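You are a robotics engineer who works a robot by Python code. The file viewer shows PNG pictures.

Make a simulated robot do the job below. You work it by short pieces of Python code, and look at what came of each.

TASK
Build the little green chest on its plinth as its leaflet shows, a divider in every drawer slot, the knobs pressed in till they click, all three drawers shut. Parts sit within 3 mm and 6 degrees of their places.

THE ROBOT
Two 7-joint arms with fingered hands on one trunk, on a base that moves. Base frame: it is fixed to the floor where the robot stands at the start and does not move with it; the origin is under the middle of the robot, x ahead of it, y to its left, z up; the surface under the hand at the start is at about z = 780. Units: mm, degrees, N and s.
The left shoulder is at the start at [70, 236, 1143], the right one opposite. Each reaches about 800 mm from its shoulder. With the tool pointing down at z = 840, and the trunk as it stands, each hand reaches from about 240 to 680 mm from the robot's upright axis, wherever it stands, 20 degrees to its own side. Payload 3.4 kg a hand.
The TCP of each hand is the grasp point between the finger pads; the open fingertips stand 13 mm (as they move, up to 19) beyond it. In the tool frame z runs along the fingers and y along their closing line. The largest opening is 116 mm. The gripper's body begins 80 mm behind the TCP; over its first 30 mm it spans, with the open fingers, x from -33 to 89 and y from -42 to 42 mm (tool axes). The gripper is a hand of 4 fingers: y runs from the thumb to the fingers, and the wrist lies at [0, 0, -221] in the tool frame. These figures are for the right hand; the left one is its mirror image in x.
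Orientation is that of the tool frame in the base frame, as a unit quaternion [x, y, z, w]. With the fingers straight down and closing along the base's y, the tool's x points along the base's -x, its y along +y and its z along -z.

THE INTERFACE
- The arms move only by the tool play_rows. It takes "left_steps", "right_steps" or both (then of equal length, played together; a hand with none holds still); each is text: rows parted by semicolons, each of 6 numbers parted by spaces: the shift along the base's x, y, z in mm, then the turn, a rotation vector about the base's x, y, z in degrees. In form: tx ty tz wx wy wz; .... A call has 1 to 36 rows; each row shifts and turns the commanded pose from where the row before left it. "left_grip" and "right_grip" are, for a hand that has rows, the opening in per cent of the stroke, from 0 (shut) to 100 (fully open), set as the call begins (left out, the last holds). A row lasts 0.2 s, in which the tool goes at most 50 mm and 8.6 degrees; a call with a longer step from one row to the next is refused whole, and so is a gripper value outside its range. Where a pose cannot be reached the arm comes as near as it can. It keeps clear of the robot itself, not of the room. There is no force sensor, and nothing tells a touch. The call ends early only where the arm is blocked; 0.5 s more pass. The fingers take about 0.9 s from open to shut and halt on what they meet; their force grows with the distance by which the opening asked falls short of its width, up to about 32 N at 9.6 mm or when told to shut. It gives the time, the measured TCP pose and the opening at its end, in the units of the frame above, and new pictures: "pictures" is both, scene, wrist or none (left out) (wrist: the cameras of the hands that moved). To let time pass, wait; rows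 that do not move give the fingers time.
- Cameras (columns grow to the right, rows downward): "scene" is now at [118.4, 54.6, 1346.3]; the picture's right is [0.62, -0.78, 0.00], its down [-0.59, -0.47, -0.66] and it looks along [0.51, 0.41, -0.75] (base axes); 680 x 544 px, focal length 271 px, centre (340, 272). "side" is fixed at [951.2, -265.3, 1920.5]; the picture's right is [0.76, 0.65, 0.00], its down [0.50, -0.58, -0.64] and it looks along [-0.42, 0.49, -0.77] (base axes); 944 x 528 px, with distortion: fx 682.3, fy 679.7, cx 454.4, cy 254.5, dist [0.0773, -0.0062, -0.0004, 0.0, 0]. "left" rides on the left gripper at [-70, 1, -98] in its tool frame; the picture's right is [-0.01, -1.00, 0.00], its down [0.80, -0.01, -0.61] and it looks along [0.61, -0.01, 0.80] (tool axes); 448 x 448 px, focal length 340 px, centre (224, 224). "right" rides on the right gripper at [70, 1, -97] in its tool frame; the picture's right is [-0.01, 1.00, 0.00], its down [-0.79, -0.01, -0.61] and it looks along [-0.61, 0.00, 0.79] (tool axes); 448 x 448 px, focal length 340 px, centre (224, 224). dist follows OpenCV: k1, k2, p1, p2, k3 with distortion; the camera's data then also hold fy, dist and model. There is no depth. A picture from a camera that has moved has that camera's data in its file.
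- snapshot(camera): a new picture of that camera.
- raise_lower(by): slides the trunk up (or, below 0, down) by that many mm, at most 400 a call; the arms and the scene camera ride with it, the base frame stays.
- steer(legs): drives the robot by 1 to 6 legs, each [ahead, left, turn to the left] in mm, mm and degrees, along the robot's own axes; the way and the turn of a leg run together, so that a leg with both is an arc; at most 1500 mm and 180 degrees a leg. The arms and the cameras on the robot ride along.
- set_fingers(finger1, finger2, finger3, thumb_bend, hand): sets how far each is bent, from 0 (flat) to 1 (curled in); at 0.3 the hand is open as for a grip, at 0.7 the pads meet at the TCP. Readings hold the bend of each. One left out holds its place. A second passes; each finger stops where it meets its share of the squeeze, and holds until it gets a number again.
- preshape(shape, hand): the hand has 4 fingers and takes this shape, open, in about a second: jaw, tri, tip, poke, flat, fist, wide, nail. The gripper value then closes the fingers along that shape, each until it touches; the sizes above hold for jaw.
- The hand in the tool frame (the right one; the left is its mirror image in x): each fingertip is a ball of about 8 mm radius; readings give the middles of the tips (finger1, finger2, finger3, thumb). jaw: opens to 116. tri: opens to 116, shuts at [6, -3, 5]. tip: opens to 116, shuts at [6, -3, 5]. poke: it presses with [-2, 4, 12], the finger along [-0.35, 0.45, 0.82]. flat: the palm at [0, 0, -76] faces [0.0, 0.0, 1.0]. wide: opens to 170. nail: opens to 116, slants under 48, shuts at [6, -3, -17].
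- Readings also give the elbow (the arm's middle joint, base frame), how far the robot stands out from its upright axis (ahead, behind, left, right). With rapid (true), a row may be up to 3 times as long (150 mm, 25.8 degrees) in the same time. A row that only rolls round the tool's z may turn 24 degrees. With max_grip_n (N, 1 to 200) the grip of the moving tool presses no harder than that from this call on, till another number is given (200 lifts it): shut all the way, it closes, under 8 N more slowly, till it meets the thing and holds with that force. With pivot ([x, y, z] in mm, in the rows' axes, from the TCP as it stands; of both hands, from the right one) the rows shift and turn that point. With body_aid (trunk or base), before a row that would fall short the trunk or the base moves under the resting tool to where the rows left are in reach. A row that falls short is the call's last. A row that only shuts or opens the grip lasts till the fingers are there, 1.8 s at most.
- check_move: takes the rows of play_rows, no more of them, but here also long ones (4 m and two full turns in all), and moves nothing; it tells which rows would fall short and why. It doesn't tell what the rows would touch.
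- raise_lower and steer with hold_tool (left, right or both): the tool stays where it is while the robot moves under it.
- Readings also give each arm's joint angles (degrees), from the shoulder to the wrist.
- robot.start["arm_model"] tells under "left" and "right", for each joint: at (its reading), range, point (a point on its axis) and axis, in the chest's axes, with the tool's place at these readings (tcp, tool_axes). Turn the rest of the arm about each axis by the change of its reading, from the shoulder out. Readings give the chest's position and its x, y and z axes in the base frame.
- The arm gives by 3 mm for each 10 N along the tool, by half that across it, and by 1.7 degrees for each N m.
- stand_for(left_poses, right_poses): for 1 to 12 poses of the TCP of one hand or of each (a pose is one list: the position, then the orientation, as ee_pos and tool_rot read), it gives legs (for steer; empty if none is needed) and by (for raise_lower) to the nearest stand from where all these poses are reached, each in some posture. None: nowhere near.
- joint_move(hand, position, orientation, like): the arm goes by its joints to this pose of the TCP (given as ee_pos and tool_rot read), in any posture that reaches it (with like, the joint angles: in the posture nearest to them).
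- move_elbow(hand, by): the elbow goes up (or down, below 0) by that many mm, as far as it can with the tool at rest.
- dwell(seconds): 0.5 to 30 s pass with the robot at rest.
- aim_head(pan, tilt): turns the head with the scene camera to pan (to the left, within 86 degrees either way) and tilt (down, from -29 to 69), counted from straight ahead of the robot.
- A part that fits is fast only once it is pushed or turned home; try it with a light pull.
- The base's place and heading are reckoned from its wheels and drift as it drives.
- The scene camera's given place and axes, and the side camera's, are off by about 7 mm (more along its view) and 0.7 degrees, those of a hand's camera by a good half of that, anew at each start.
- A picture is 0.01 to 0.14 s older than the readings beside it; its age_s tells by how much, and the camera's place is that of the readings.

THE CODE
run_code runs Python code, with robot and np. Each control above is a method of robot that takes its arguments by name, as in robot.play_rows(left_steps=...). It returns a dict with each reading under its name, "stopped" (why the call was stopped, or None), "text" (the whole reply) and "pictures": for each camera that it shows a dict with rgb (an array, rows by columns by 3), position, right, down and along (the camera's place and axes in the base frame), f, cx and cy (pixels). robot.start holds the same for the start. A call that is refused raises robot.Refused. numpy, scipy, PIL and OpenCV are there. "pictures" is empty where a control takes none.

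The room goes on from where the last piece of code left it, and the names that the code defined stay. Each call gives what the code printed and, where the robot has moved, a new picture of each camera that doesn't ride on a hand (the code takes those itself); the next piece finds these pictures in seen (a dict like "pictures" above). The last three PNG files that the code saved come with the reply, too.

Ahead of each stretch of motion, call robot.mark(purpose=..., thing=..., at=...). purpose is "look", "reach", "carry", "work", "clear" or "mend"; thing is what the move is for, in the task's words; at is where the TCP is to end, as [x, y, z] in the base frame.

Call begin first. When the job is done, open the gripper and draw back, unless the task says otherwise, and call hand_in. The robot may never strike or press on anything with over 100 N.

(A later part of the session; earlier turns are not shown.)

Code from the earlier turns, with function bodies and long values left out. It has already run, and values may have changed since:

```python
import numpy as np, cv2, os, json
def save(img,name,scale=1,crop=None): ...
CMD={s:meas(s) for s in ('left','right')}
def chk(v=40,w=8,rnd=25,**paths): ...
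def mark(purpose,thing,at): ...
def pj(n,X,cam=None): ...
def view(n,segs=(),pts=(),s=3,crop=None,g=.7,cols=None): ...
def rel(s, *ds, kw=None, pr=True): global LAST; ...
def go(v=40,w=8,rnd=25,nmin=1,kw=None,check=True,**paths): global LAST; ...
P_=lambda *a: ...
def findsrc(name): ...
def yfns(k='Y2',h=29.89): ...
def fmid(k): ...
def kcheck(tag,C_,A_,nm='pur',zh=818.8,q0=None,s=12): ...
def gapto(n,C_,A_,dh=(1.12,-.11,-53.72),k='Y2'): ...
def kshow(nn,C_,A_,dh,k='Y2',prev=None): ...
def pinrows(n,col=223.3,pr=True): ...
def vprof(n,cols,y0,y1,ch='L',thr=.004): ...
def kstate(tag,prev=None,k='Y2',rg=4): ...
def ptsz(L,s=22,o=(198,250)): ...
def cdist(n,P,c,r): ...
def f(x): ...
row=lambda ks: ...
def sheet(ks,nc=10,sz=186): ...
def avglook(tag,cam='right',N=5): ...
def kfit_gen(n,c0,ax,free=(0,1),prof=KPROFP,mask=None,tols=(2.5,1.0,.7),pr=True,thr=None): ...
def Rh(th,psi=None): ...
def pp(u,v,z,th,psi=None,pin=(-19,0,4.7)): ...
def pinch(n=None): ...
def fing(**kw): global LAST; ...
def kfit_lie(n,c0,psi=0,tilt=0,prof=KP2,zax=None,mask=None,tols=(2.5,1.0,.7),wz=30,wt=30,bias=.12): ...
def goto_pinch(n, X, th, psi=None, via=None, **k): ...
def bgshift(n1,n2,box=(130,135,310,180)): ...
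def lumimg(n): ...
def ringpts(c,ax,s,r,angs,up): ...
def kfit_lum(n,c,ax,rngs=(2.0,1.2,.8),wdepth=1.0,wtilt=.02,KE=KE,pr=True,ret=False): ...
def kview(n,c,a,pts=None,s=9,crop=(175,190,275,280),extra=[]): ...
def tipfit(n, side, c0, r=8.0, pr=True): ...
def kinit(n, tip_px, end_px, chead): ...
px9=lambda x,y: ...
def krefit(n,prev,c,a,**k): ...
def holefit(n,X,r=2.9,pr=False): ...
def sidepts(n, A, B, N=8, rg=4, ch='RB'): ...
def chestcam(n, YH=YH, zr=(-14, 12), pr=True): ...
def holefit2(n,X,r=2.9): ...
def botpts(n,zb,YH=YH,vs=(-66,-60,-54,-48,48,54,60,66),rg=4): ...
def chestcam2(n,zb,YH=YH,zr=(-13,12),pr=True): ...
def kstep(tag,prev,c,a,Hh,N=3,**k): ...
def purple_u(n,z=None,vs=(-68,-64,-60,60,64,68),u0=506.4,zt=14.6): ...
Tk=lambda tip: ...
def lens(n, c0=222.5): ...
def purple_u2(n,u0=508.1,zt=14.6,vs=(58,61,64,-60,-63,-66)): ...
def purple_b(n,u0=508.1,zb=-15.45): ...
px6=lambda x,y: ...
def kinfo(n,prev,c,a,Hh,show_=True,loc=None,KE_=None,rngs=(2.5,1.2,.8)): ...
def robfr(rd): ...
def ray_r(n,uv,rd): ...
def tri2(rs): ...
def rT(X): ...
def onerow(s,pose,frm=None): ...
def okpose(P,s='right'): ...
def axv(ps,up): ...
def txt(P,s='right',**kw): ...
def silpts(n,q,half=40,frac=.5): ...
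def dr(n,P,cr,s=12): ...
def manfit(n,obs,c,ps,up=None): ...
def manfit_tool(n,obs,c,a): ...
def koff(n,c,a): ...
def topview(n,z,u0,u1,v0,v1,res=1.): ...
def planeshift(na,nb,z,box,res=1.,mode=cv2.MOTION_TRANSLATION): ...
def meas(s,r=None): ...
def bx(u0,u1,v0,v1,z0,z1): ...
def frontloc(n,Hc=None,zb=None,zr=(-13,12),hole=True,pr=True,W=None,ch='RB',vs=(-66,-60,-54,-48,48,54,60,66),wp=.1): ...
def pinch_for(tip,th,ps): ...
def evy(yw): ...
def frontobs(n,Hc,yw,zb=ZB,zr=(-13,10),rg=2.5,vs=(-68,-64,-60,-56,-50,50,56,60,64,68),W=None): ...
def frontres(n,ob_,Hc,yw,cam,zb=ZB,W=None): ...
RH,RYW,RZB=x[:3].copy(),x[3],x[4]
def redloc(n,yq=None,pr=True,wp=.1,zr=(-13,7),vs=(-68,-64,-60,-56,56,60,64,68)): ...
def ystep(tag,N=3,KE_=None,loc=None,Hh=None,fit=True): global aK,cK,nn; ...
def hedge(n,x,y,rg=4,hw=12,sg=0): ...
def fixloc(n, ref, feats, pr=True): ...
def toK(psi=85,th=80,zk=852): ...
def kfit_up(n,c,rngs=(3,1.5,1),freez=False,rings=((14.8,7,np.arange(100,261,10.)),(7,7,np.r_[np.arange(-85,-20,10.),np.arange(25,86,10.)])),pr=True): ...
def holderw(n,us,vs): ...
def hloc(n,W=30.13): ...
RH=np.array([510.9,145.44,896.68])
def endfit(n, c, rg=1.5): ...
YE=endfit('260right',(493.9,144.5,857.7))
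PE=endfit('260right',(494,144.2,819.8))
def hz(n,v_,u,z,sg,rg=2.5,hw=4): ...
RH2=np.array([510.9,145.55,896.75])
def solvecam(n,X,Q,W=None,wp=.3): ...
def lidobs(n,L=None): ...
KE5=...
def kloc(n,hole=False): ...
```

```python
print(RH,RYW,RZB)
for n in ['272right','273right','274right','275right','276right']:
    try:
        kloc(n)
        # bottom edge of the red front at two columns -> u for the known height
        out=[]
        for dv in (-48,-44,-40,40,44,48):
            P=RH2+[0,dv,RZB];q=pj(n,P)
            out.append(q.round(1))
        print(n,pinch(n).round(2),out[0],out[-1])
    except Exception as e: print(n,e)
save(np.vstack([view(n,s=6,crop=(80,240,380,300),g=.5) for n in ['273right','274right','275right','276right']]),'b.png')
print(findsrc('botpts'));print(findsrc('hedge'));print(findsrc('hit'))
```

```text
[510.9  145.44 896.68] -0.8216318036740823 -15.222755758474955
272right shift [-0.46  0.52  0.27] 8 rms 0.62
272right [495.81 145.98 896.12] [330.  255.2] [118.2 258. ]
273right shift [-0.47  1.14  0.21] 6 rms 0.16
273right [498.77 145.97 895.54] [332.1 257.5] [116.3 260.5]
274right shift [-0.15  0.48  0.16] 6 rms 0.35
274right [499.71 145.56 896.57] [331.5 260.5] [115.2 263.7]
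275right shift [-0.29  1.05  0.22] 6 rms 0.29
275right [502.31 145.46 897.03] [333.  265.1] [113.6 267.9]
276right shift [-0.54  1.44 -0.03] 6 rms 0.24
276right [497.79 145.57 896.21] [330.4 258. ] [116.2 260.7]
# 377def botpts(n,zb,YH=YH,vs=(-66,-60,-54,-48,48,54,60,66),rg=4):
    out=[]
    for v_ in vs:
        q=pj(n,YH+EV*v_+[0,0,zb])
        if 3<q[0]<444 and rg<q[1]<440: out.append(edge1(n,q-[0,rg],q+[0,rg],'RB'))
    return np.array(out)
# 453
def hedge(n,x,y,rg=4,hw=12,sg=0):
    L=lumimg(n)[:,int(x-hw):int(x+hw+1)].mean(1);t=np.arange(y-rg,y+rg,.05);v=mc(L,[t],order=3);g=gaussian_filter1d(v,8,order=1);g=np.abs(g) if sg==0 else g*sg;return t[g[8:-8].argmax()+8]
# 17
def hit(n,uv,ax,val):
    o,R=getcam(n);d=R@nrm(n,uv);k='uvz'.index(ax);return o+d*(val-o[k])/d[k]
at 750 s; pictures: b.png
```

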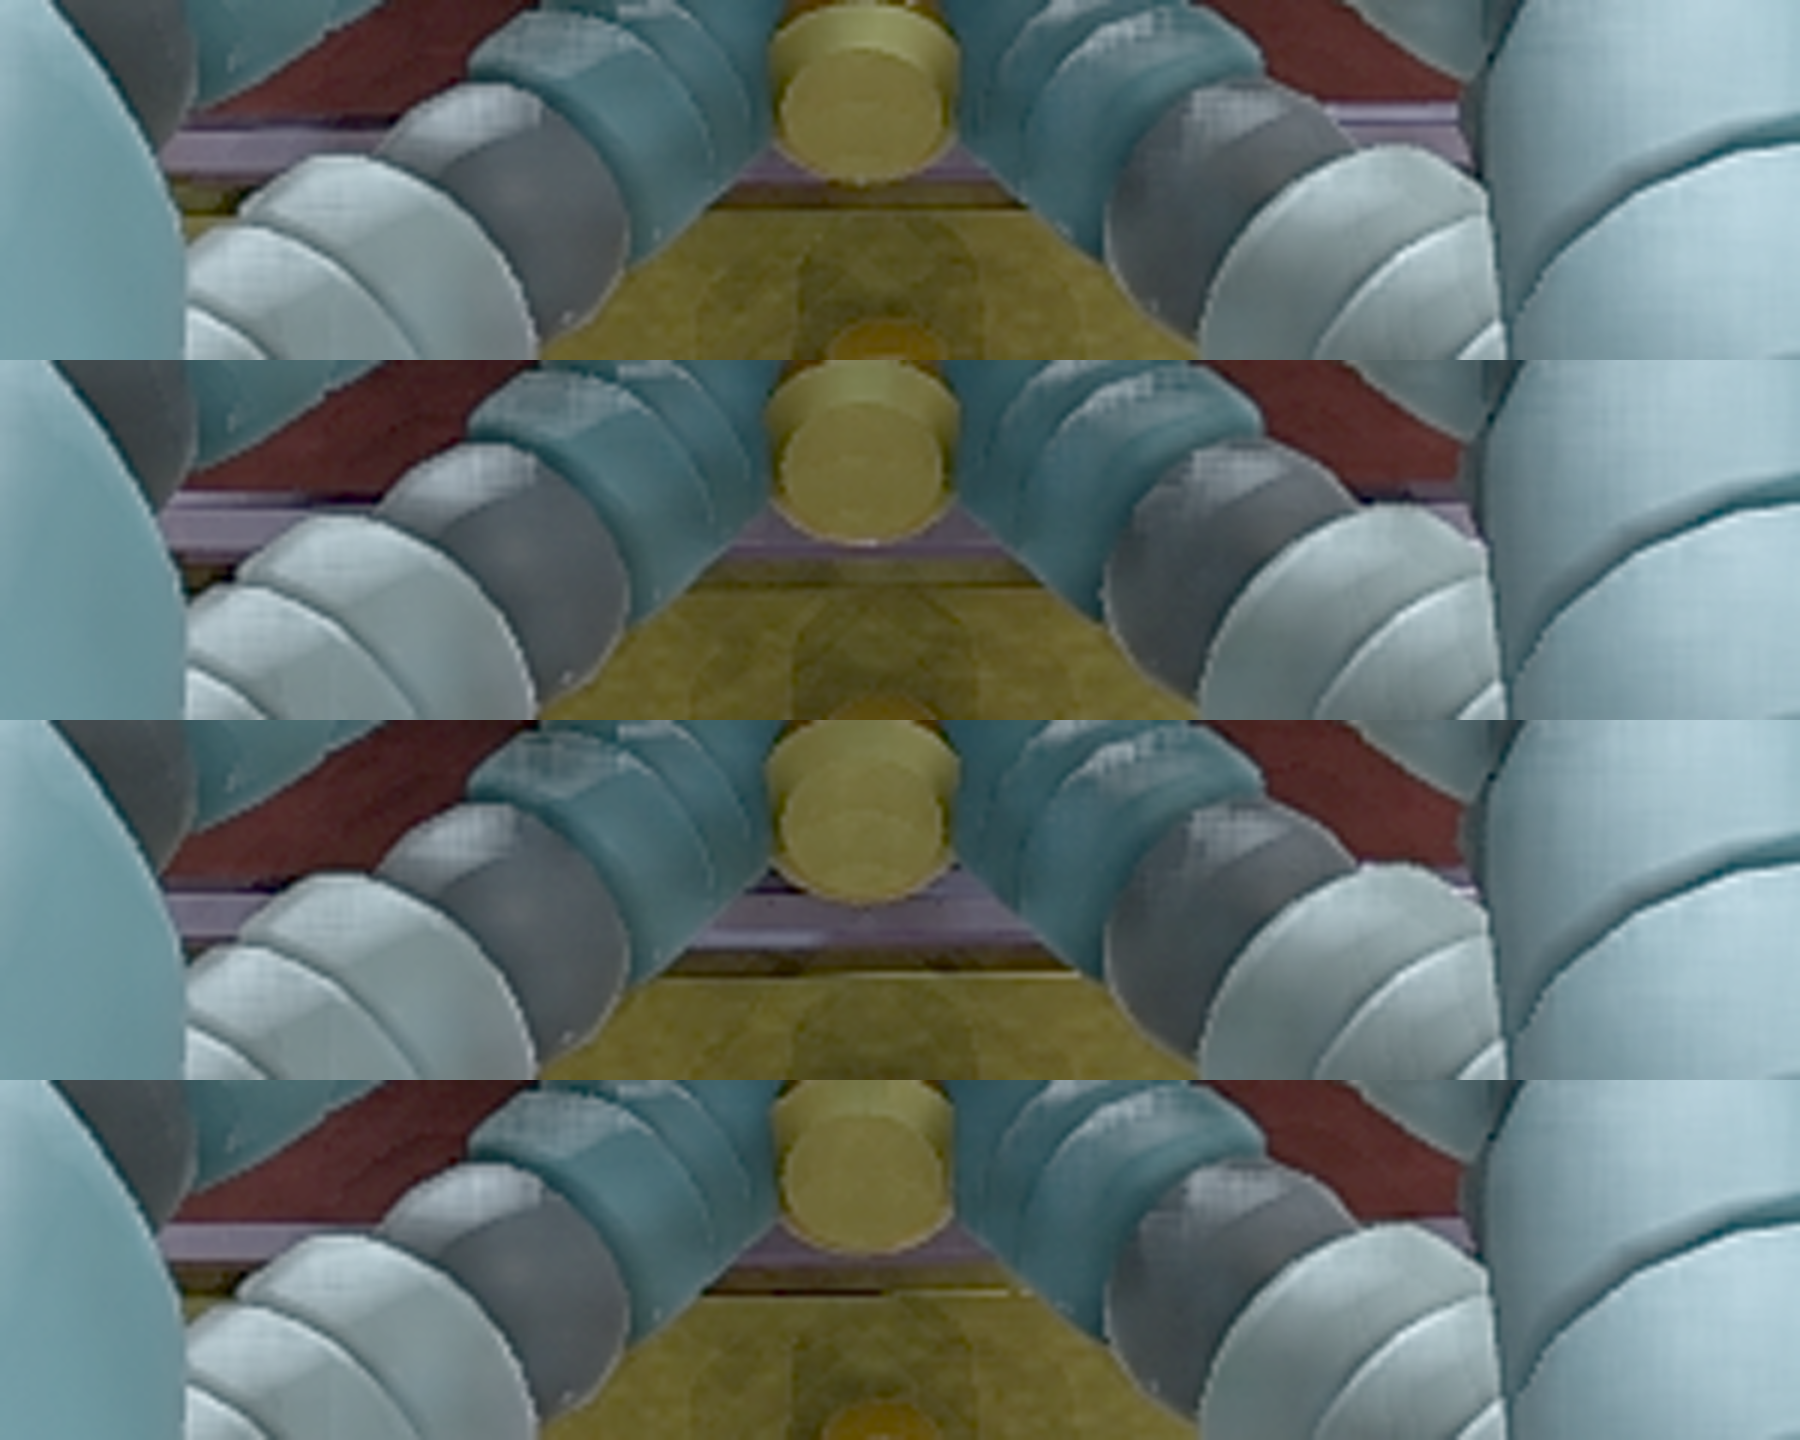

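```python
mark('work','red drawer: push shut',P_(494.5,144.4,913.9))
rel('right',(3,-.1,.1),(3,-.1,.1))
ystep('277',KE_=KE5[1:],loc=kloc,Hh=RH2)
n='277right'
print([pj(n,RH2+[0,dv,RZB]).round(1) for dv in (-48,48)])
for u in (493,494,495):print(u,endfit(n,P_(u,145.5,896.9)).round(2))
save(np.vstack([view(n,s=6,crop=(80,240,380,300),g=.5) for n in ['275right','276right','277right']]),'c.png')
```

```text
right [494.2 145.2 914.7] err [-2.7  1.1  0.7] rot [-0.2 -0.5 -0.3] w 2.2 q [-21  20 -71 118  66  79   0] 
277right shift [-0.78  0.87 -0.39] 6 rms 0.17
277right n 34 / 43 rms px 0.25 | tool: head(s=14) [-15.68   0.05  -2.63] axis x,y deg [-11.2  -0.1] | world yaw -0.7 up -0.7 tip [515.18 144.7  898.09]
   pinch [501.09 144.91 896.43] pinch-cmd [-3.71  0.83  0.3 ] hole-tip fit [-4.28  0.85 -1.34] rigid [-9.19  1.18 -0.06] tips [[-19.7, 11.2, 2.6], [-19.7, -10.9, 4.4]]
[array([330.9, 262.5]), array([112.6, 265.4])]
493 [493.   145.05 896.85]
494 [494.   145.03 896.3 ]
495 [495.   145.02 895.75]
at 751 s; pictures: scene, side, b.png, c.png
```

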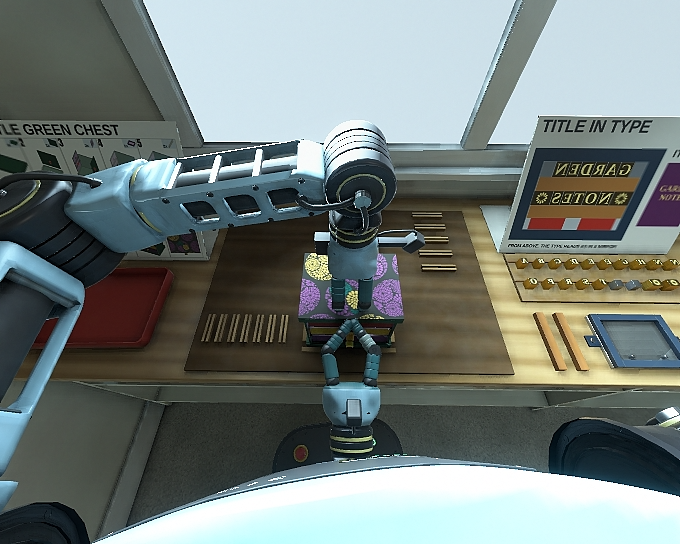

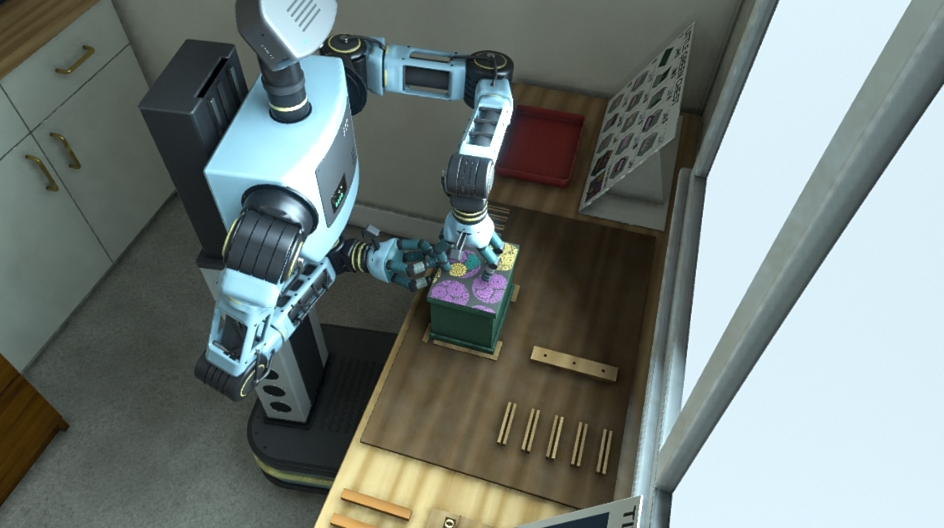

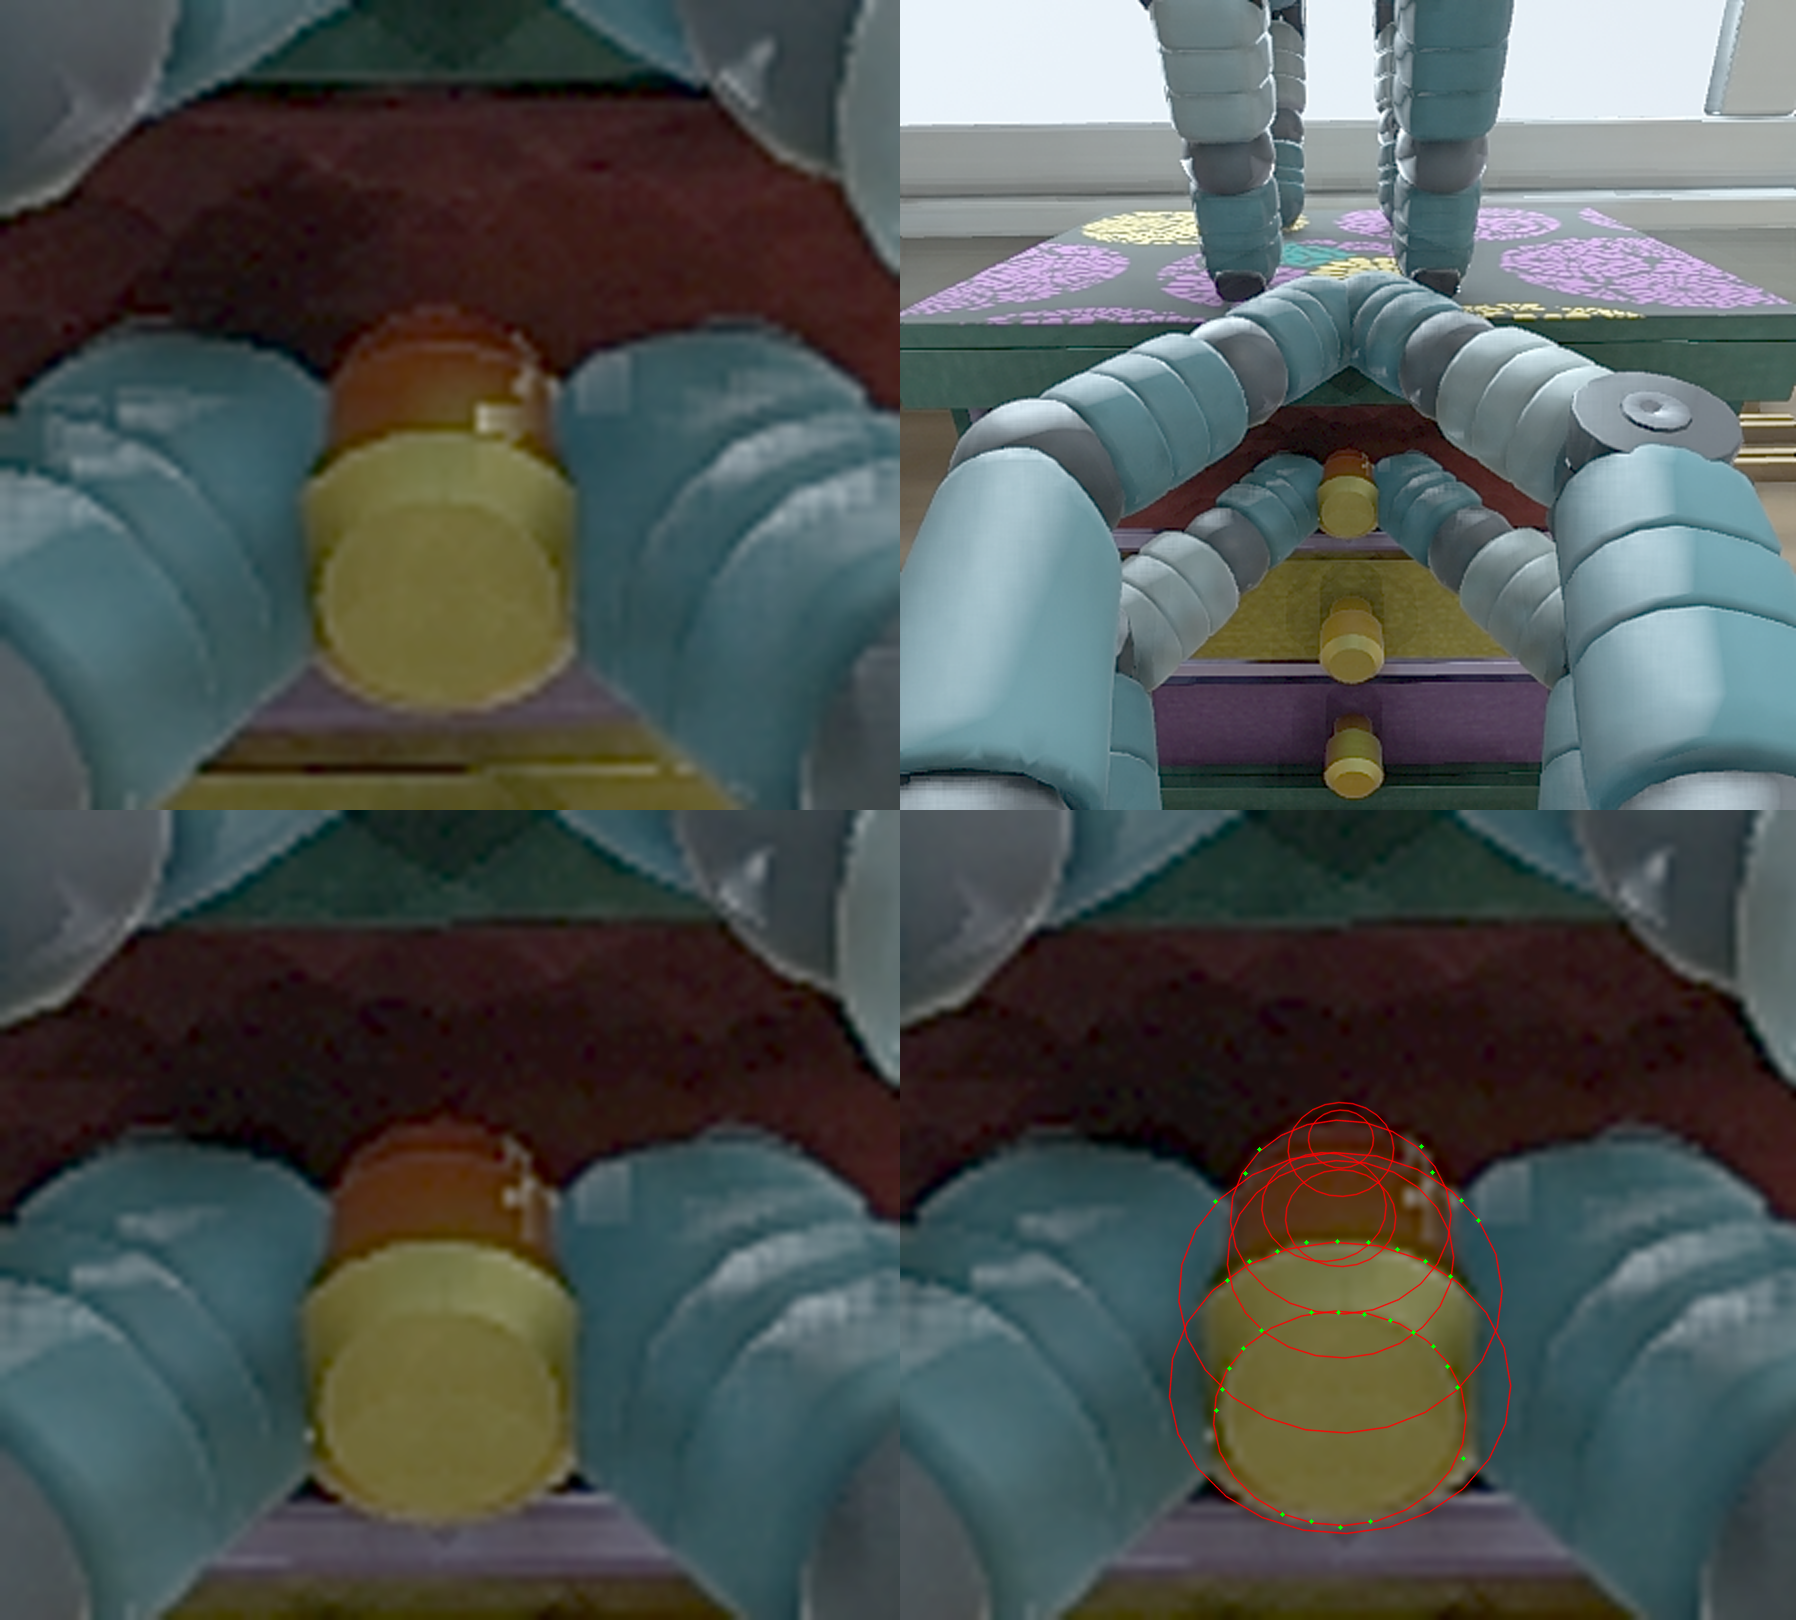

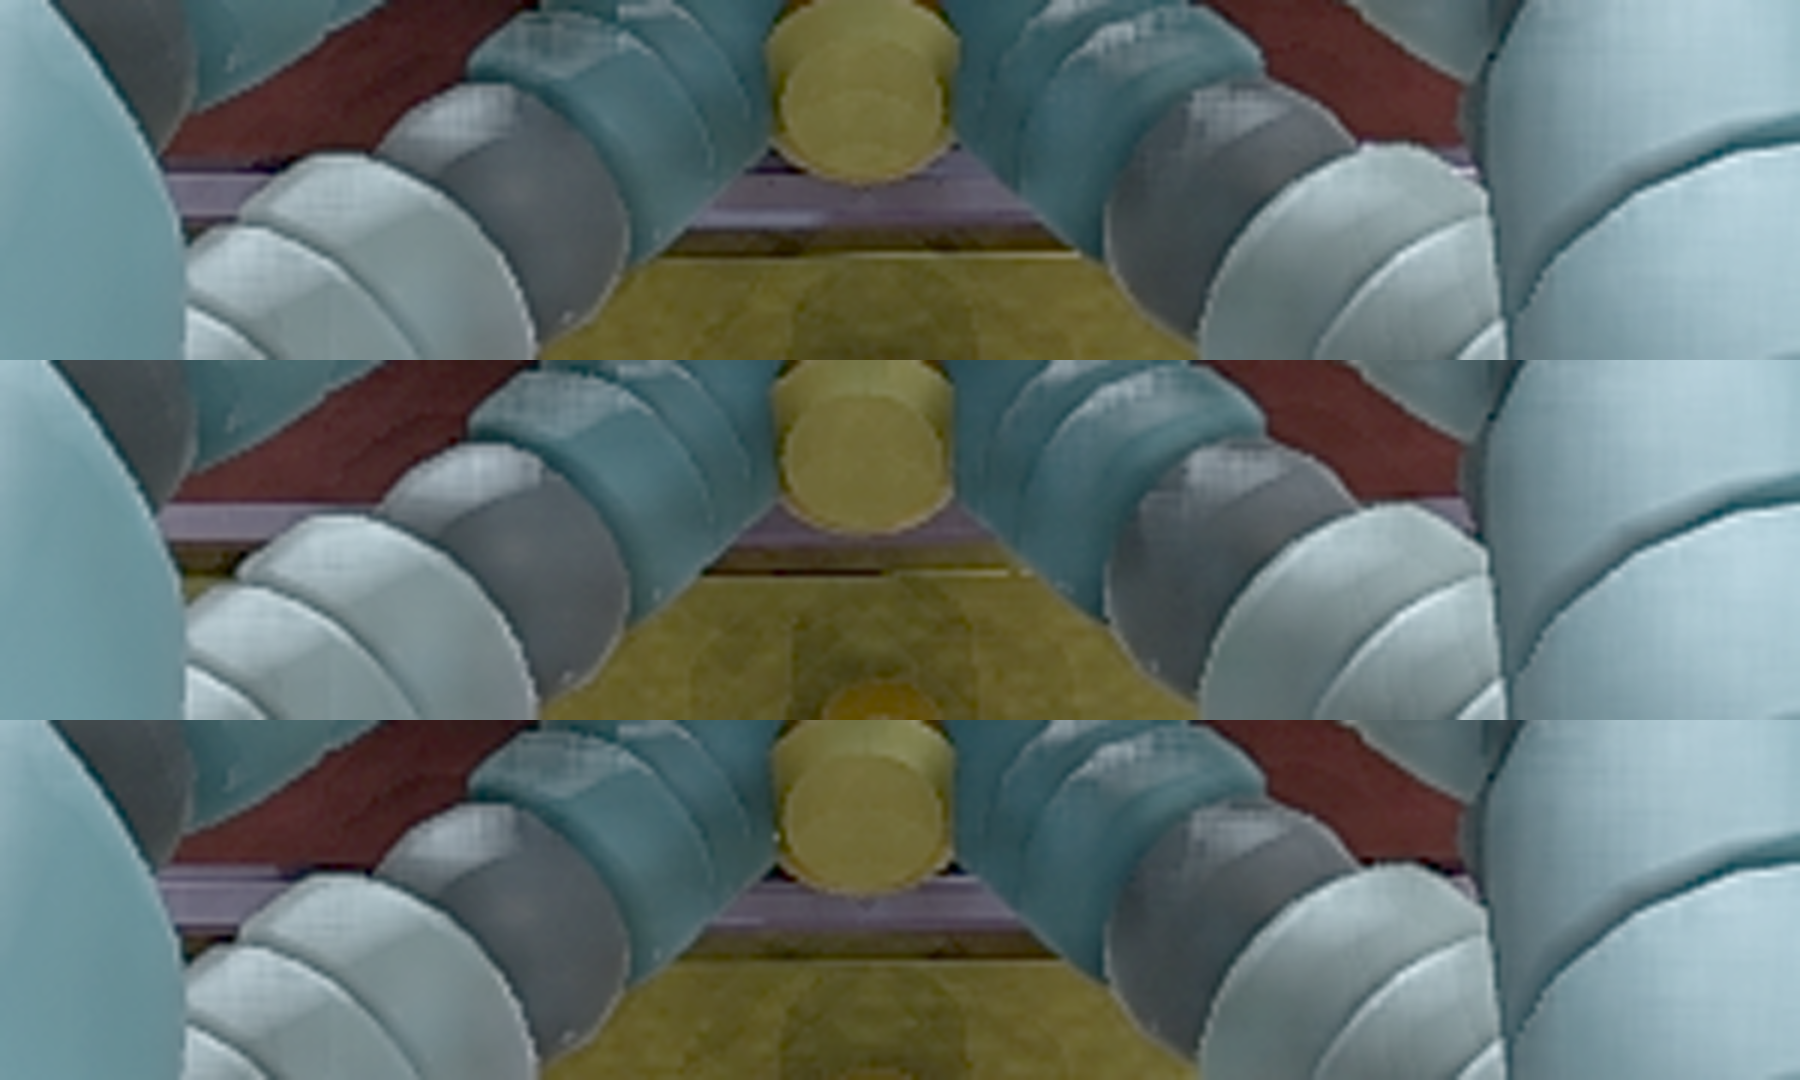

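```python
mark('clear','red drawer knob',P_(466,144.5,914))
r=rel('right',(-1.2,0,0),(-1,0,0),(0,0,0),kw=dict(right_grip=14))
print(r['right_fingertips'])
for dd in (28,40,55,70):
    p,R=CMD['right'];print(dd);chk(right=[(p+[-dd,0,0],R)])
p,R=CMD['left']
chk(left=[(p+[0,0,30],R),(P_(550,200,1000),R)])
```

```text
right [493.2 142.6 913.9] err [-1.4 -1.6 -0.1] rot [-0.1 -0.3 -0.3] w 25.5 q [-21  20 -71 118  66  79   0] 
[[18.6, 19.6, 4.5], [-19.2, 21.1, 4.5], [-18.9, -23.0, 4.2], [18.7, -19.5, 3.1]]
28
1 rows: every row is in reach
right fingertips at the last pose, as now bent (base frame): [[379.0, 304.0, 934.0], [387.0, 306.0, 896.0], [369.0, 347.0, 896.0], [363.0, 341.0, 934.0]]
40
1 rows: every row is in reach
right fingertips at the last pose, as now bent (base frame): [[368.0, 299.0, 934.0], [376.0, 301.0, 896.0], [358.0, 342.0, 896.0], [352.0, 336.0, 934.0]]
55
2 rows: every row is in reach
right fingertips at the last pose, as now bent (base frame): [[354.0, 293.0, 934.0], [362.0, 295.0, 896.0], [345.0, 336.0, 896.0], [339.0, 330.0, 934.0]]
70
2 rows: every row is in reach
right fingertips at the last pose, as now bent (base frame): [[341.0, 287.0, 934.0], [348.0, 289.0, 896.0], [331.0, 330.0, 896.0], [325.0, 324.0, 934.0]]
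4 rows: every row is in reach
left fingertips at the last pose, as now bent (base frame): [[465.0, 403.0, 996.0], [454.0, 440.0, 996.0], [379.0, 408.0, 996.0], [397.0, 374.0, 996.0]]
at 752 s; pictures: scene, side
```

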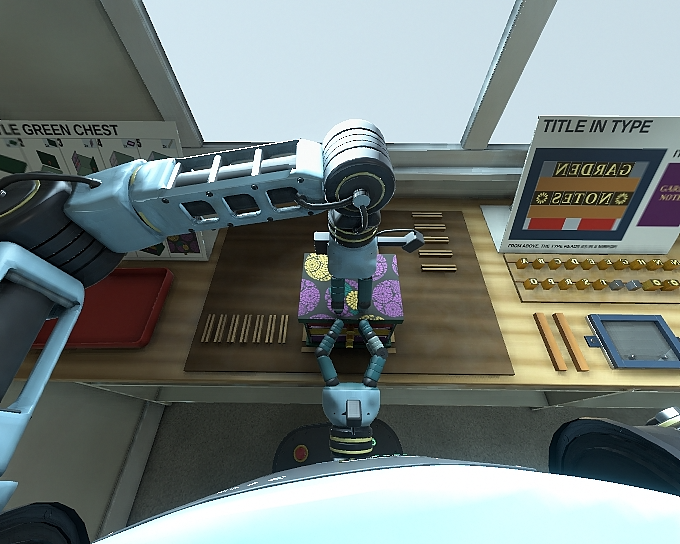

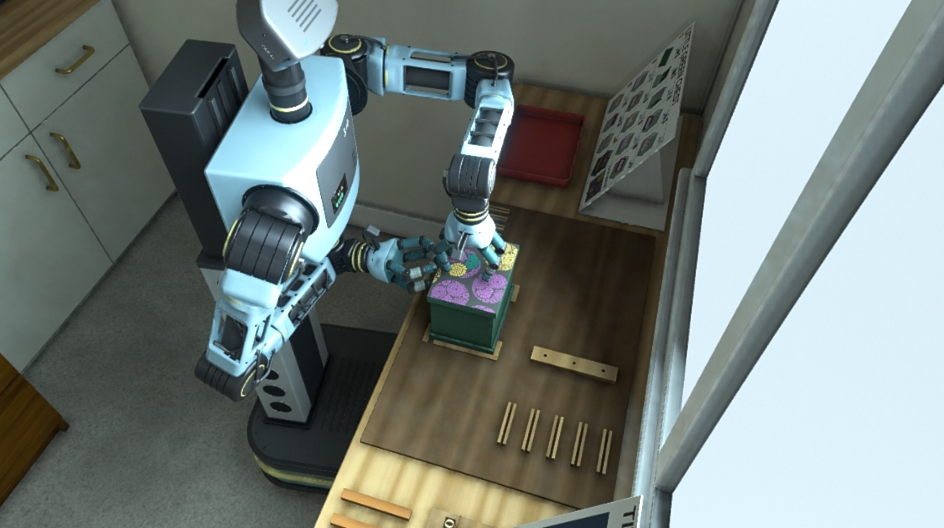

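```python
pr0,Rr0=CMD['right'];pl0,Rl0=CMD['left']
Pr=[(pr0+[-40,0,0],Rr0)];Pl=[(pl0+[0,0,40],Rl0)]
Pr2=[(pr0+[-65,-40,15],Rr0)];Pl2=[(P_(540,270,1010),Rl0)]
chk(right=Pr+Pr2,left=Pl+Pl2)
mark('clear','hands off the chest',Pr[0][0])
go(right=Pr,left=Pl,v=20)
n=avglook('278',N=4);kloc(n)
save(view(n,s=4,g=.6),'b.png')
```

```text
5 rows: right hand would fall short: row 3, 4, 5 (row 3: the arm would meet the robot's body; short by 16.0 mm and 0.0 degrees; the last pose is in reach with the trunk moved by 50.0 mm; with body_aid the robot looks for a place from which the rows are in reach)
left fingertips at the last pose, as now bent (base frame): [[428.0, 463.0, 1006.0], [417.0, 500.0, 1006.0], [342.0, 468.0, 1006.0], [360.0, 434.0, 1006.0]]
right fingertips at the last pose, as now bent (base frame): [[361.0, 253.0, 949.0], [369.0, 255.0, 911.0], [351.0, 295.0, 911.0], [345.0, 289.0, 949.0]]
right [452.8 145.7 913.1] err [-1.8  1.5 -0.9] rot [-0.1 -0.1 -0.3] w 24.6 q [-25  20 -75 117  60  83   1] 
left [559.6 144.7 977.1] err [-1.4 -0.3  1.6] rot [ 0.1 -0.1  0. ] w 59.4 q [ 90   8 -80 102 -88  99 -94] 
278right shift [-1.77 -0.19 -0.06] 12 rms 0.3
at 754 s; pictures: scene, side, b.png
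```

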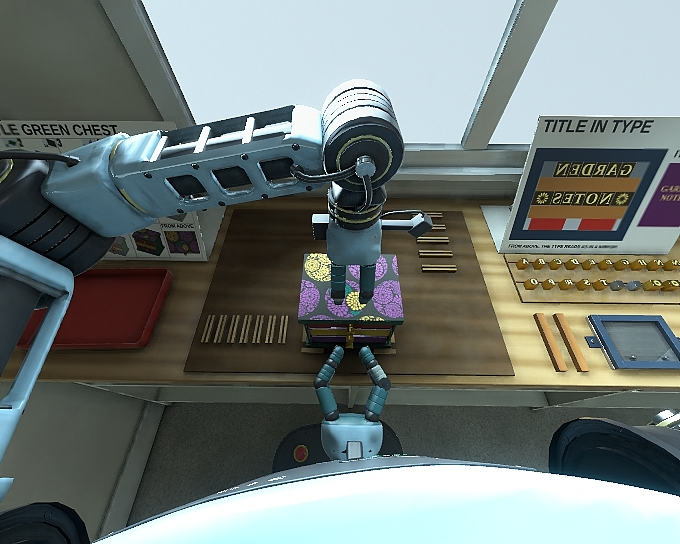

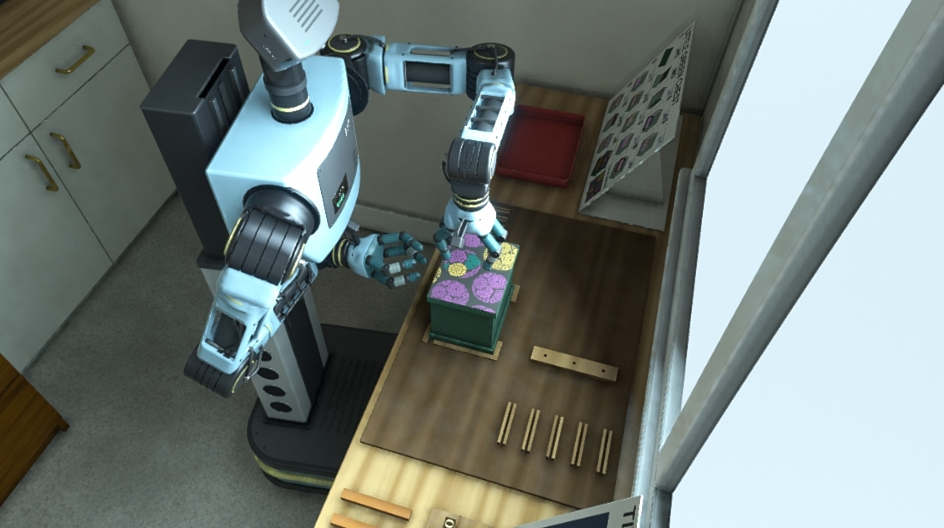

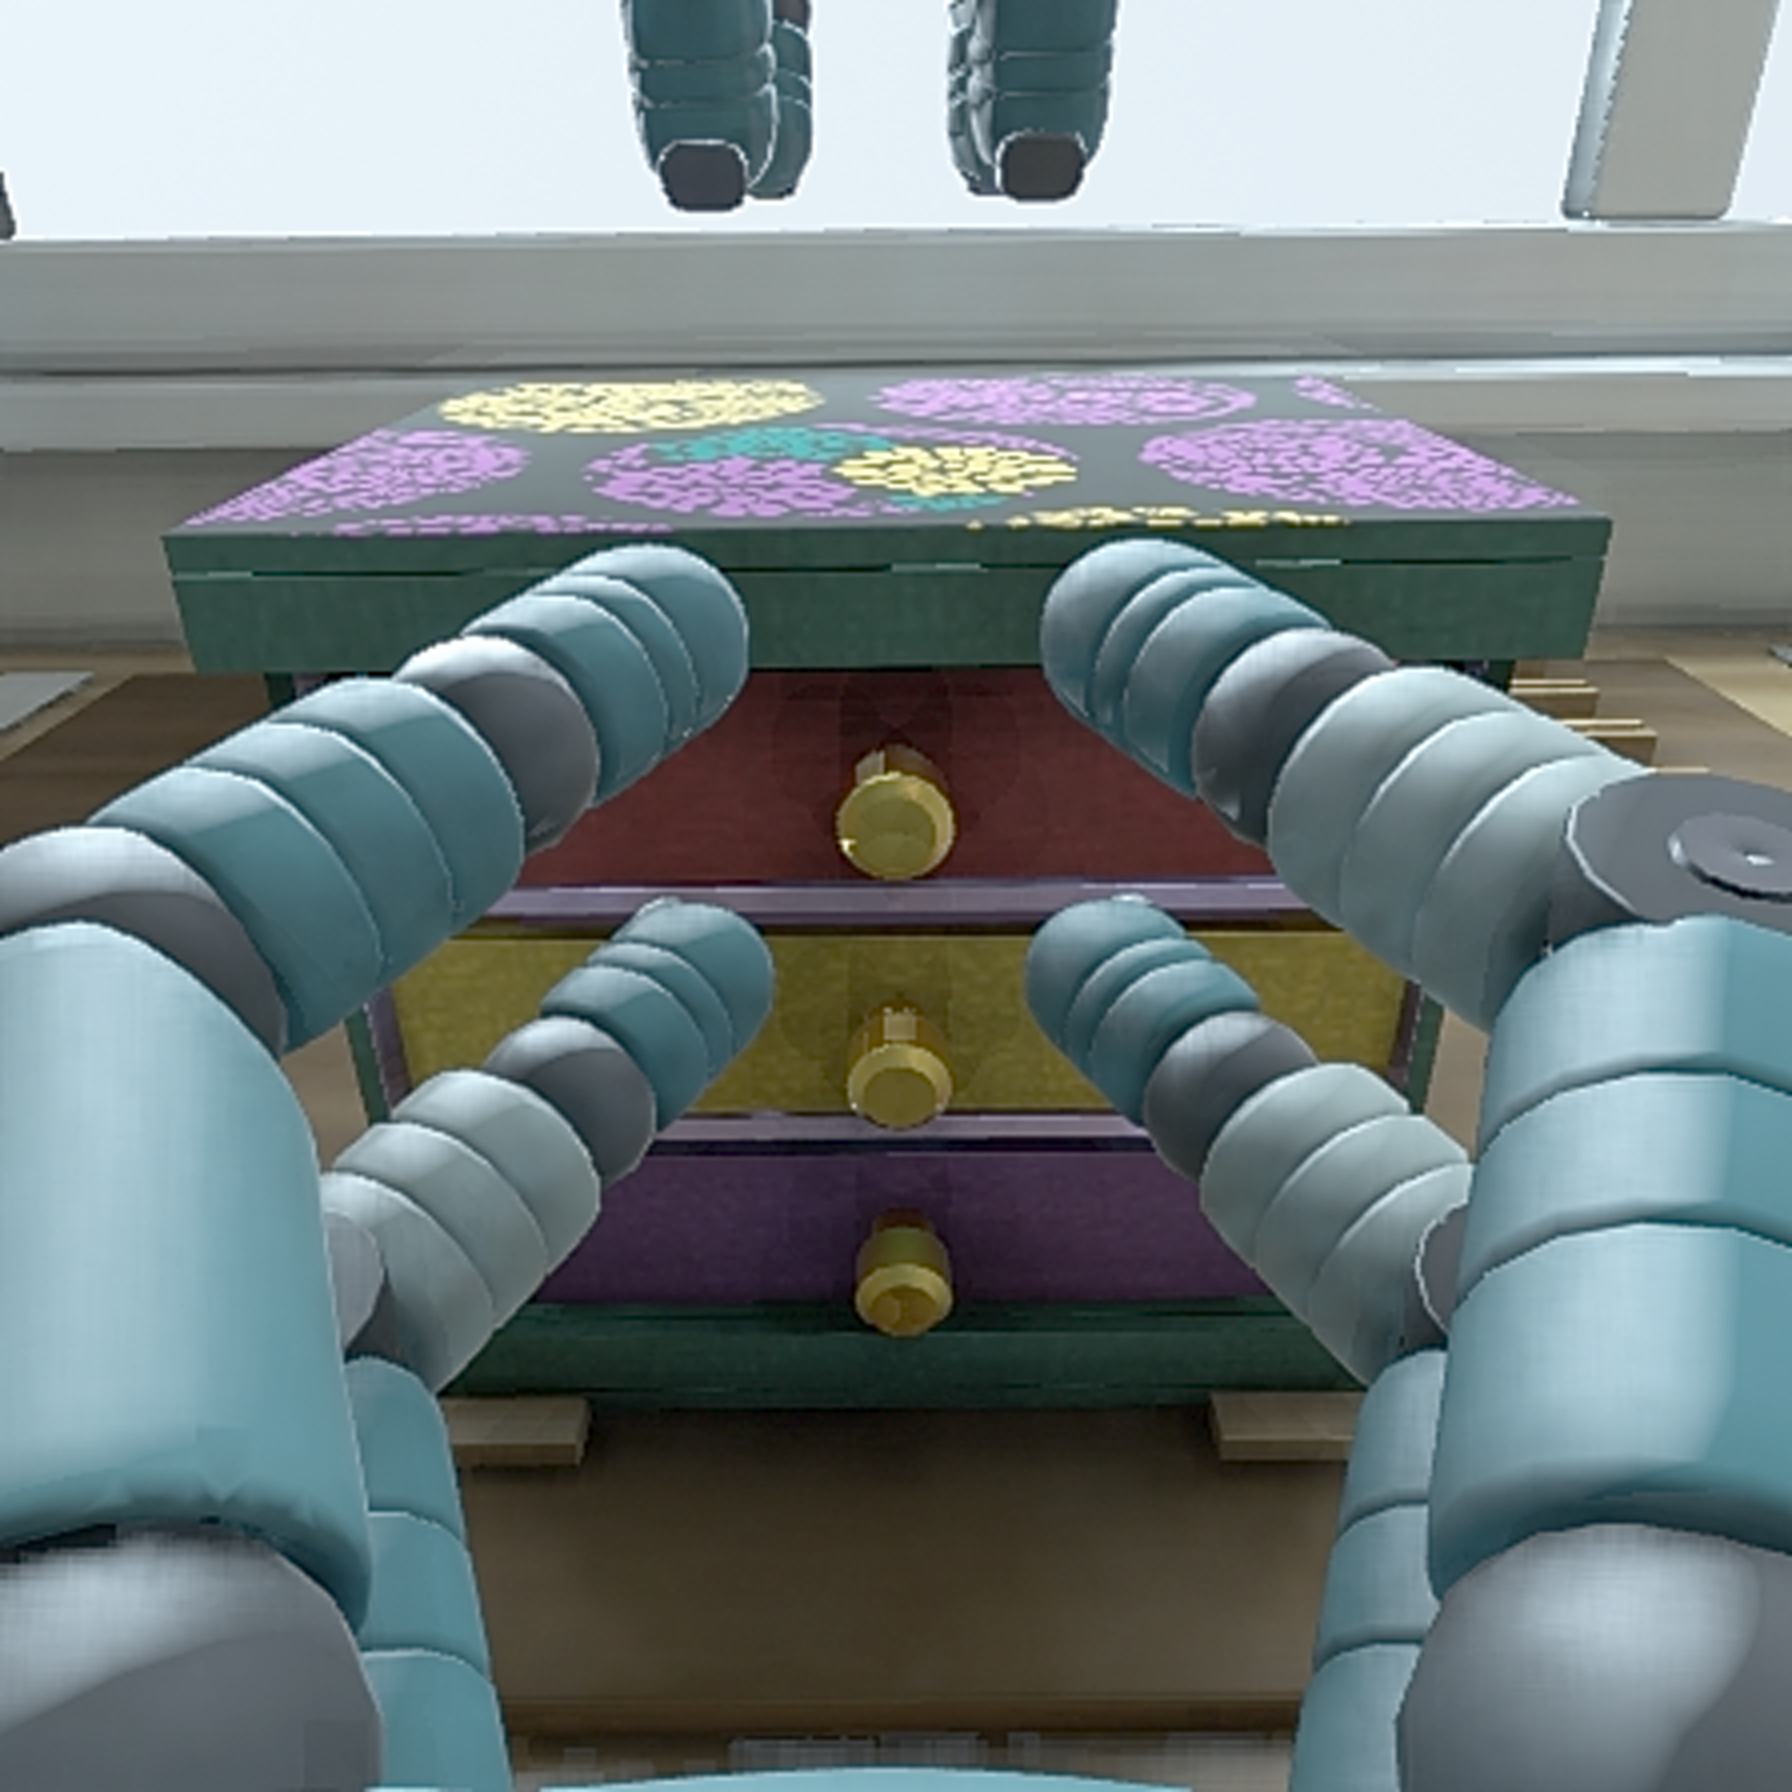

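```python
pr1,Rr1=CMD['right']
Pr2=[(pr1+[-18,0,0],Rr1)];Pl2=[(P_(540,270,1020),Rl0)]
r=chk(right=Pr2,left=Pl2,v=30)
if r['text'].startswith('every row'):
    mark('clear','hands off the chest',Pr2[0][0])
    go(right=Pr2,left=Pl2,v=30,kw=dict(right_grip=70,left_grip=70))
    n=avglook('279',N=5);kloc(n)
    save(view(n,s=4,g=.6),'b.png')
```

```text
7 rows: every row is in reach
left fingertips at the last pose, as now bent (base frame): [[429.0, 464.0, 1016.0], [414.0, 499.0, 1016.0], [343.0, 469.0, 1015.0], [360.0, 434.0, 1016.0]]
right fingertips at the last pose, as now bent (base frame): [[351.0, 292.0, 934.0], [359.0, 295.0, 896.0], [343.0, 332.0, 896.0], [337.0, 329.0, 934.0]]
right [436.7 144.9 911.8] err [ 0.1  0.7 -2.2] rot [-0.1 -0.1 -0.1] w 119.6 q [-26  20 -77 116  58  85   1] 
left [ 538.7  270.9 1020.2] err [-1.3  0.9  0.2] rot [-0.1 -0.1  0. ] w 118.1 q [  97   34  -78  120  -77  101 -101] 
279right shift [-0.7   1.62  0.81] 12 rms 0.36
at 756 s; pictures: scene, side, b.png
```

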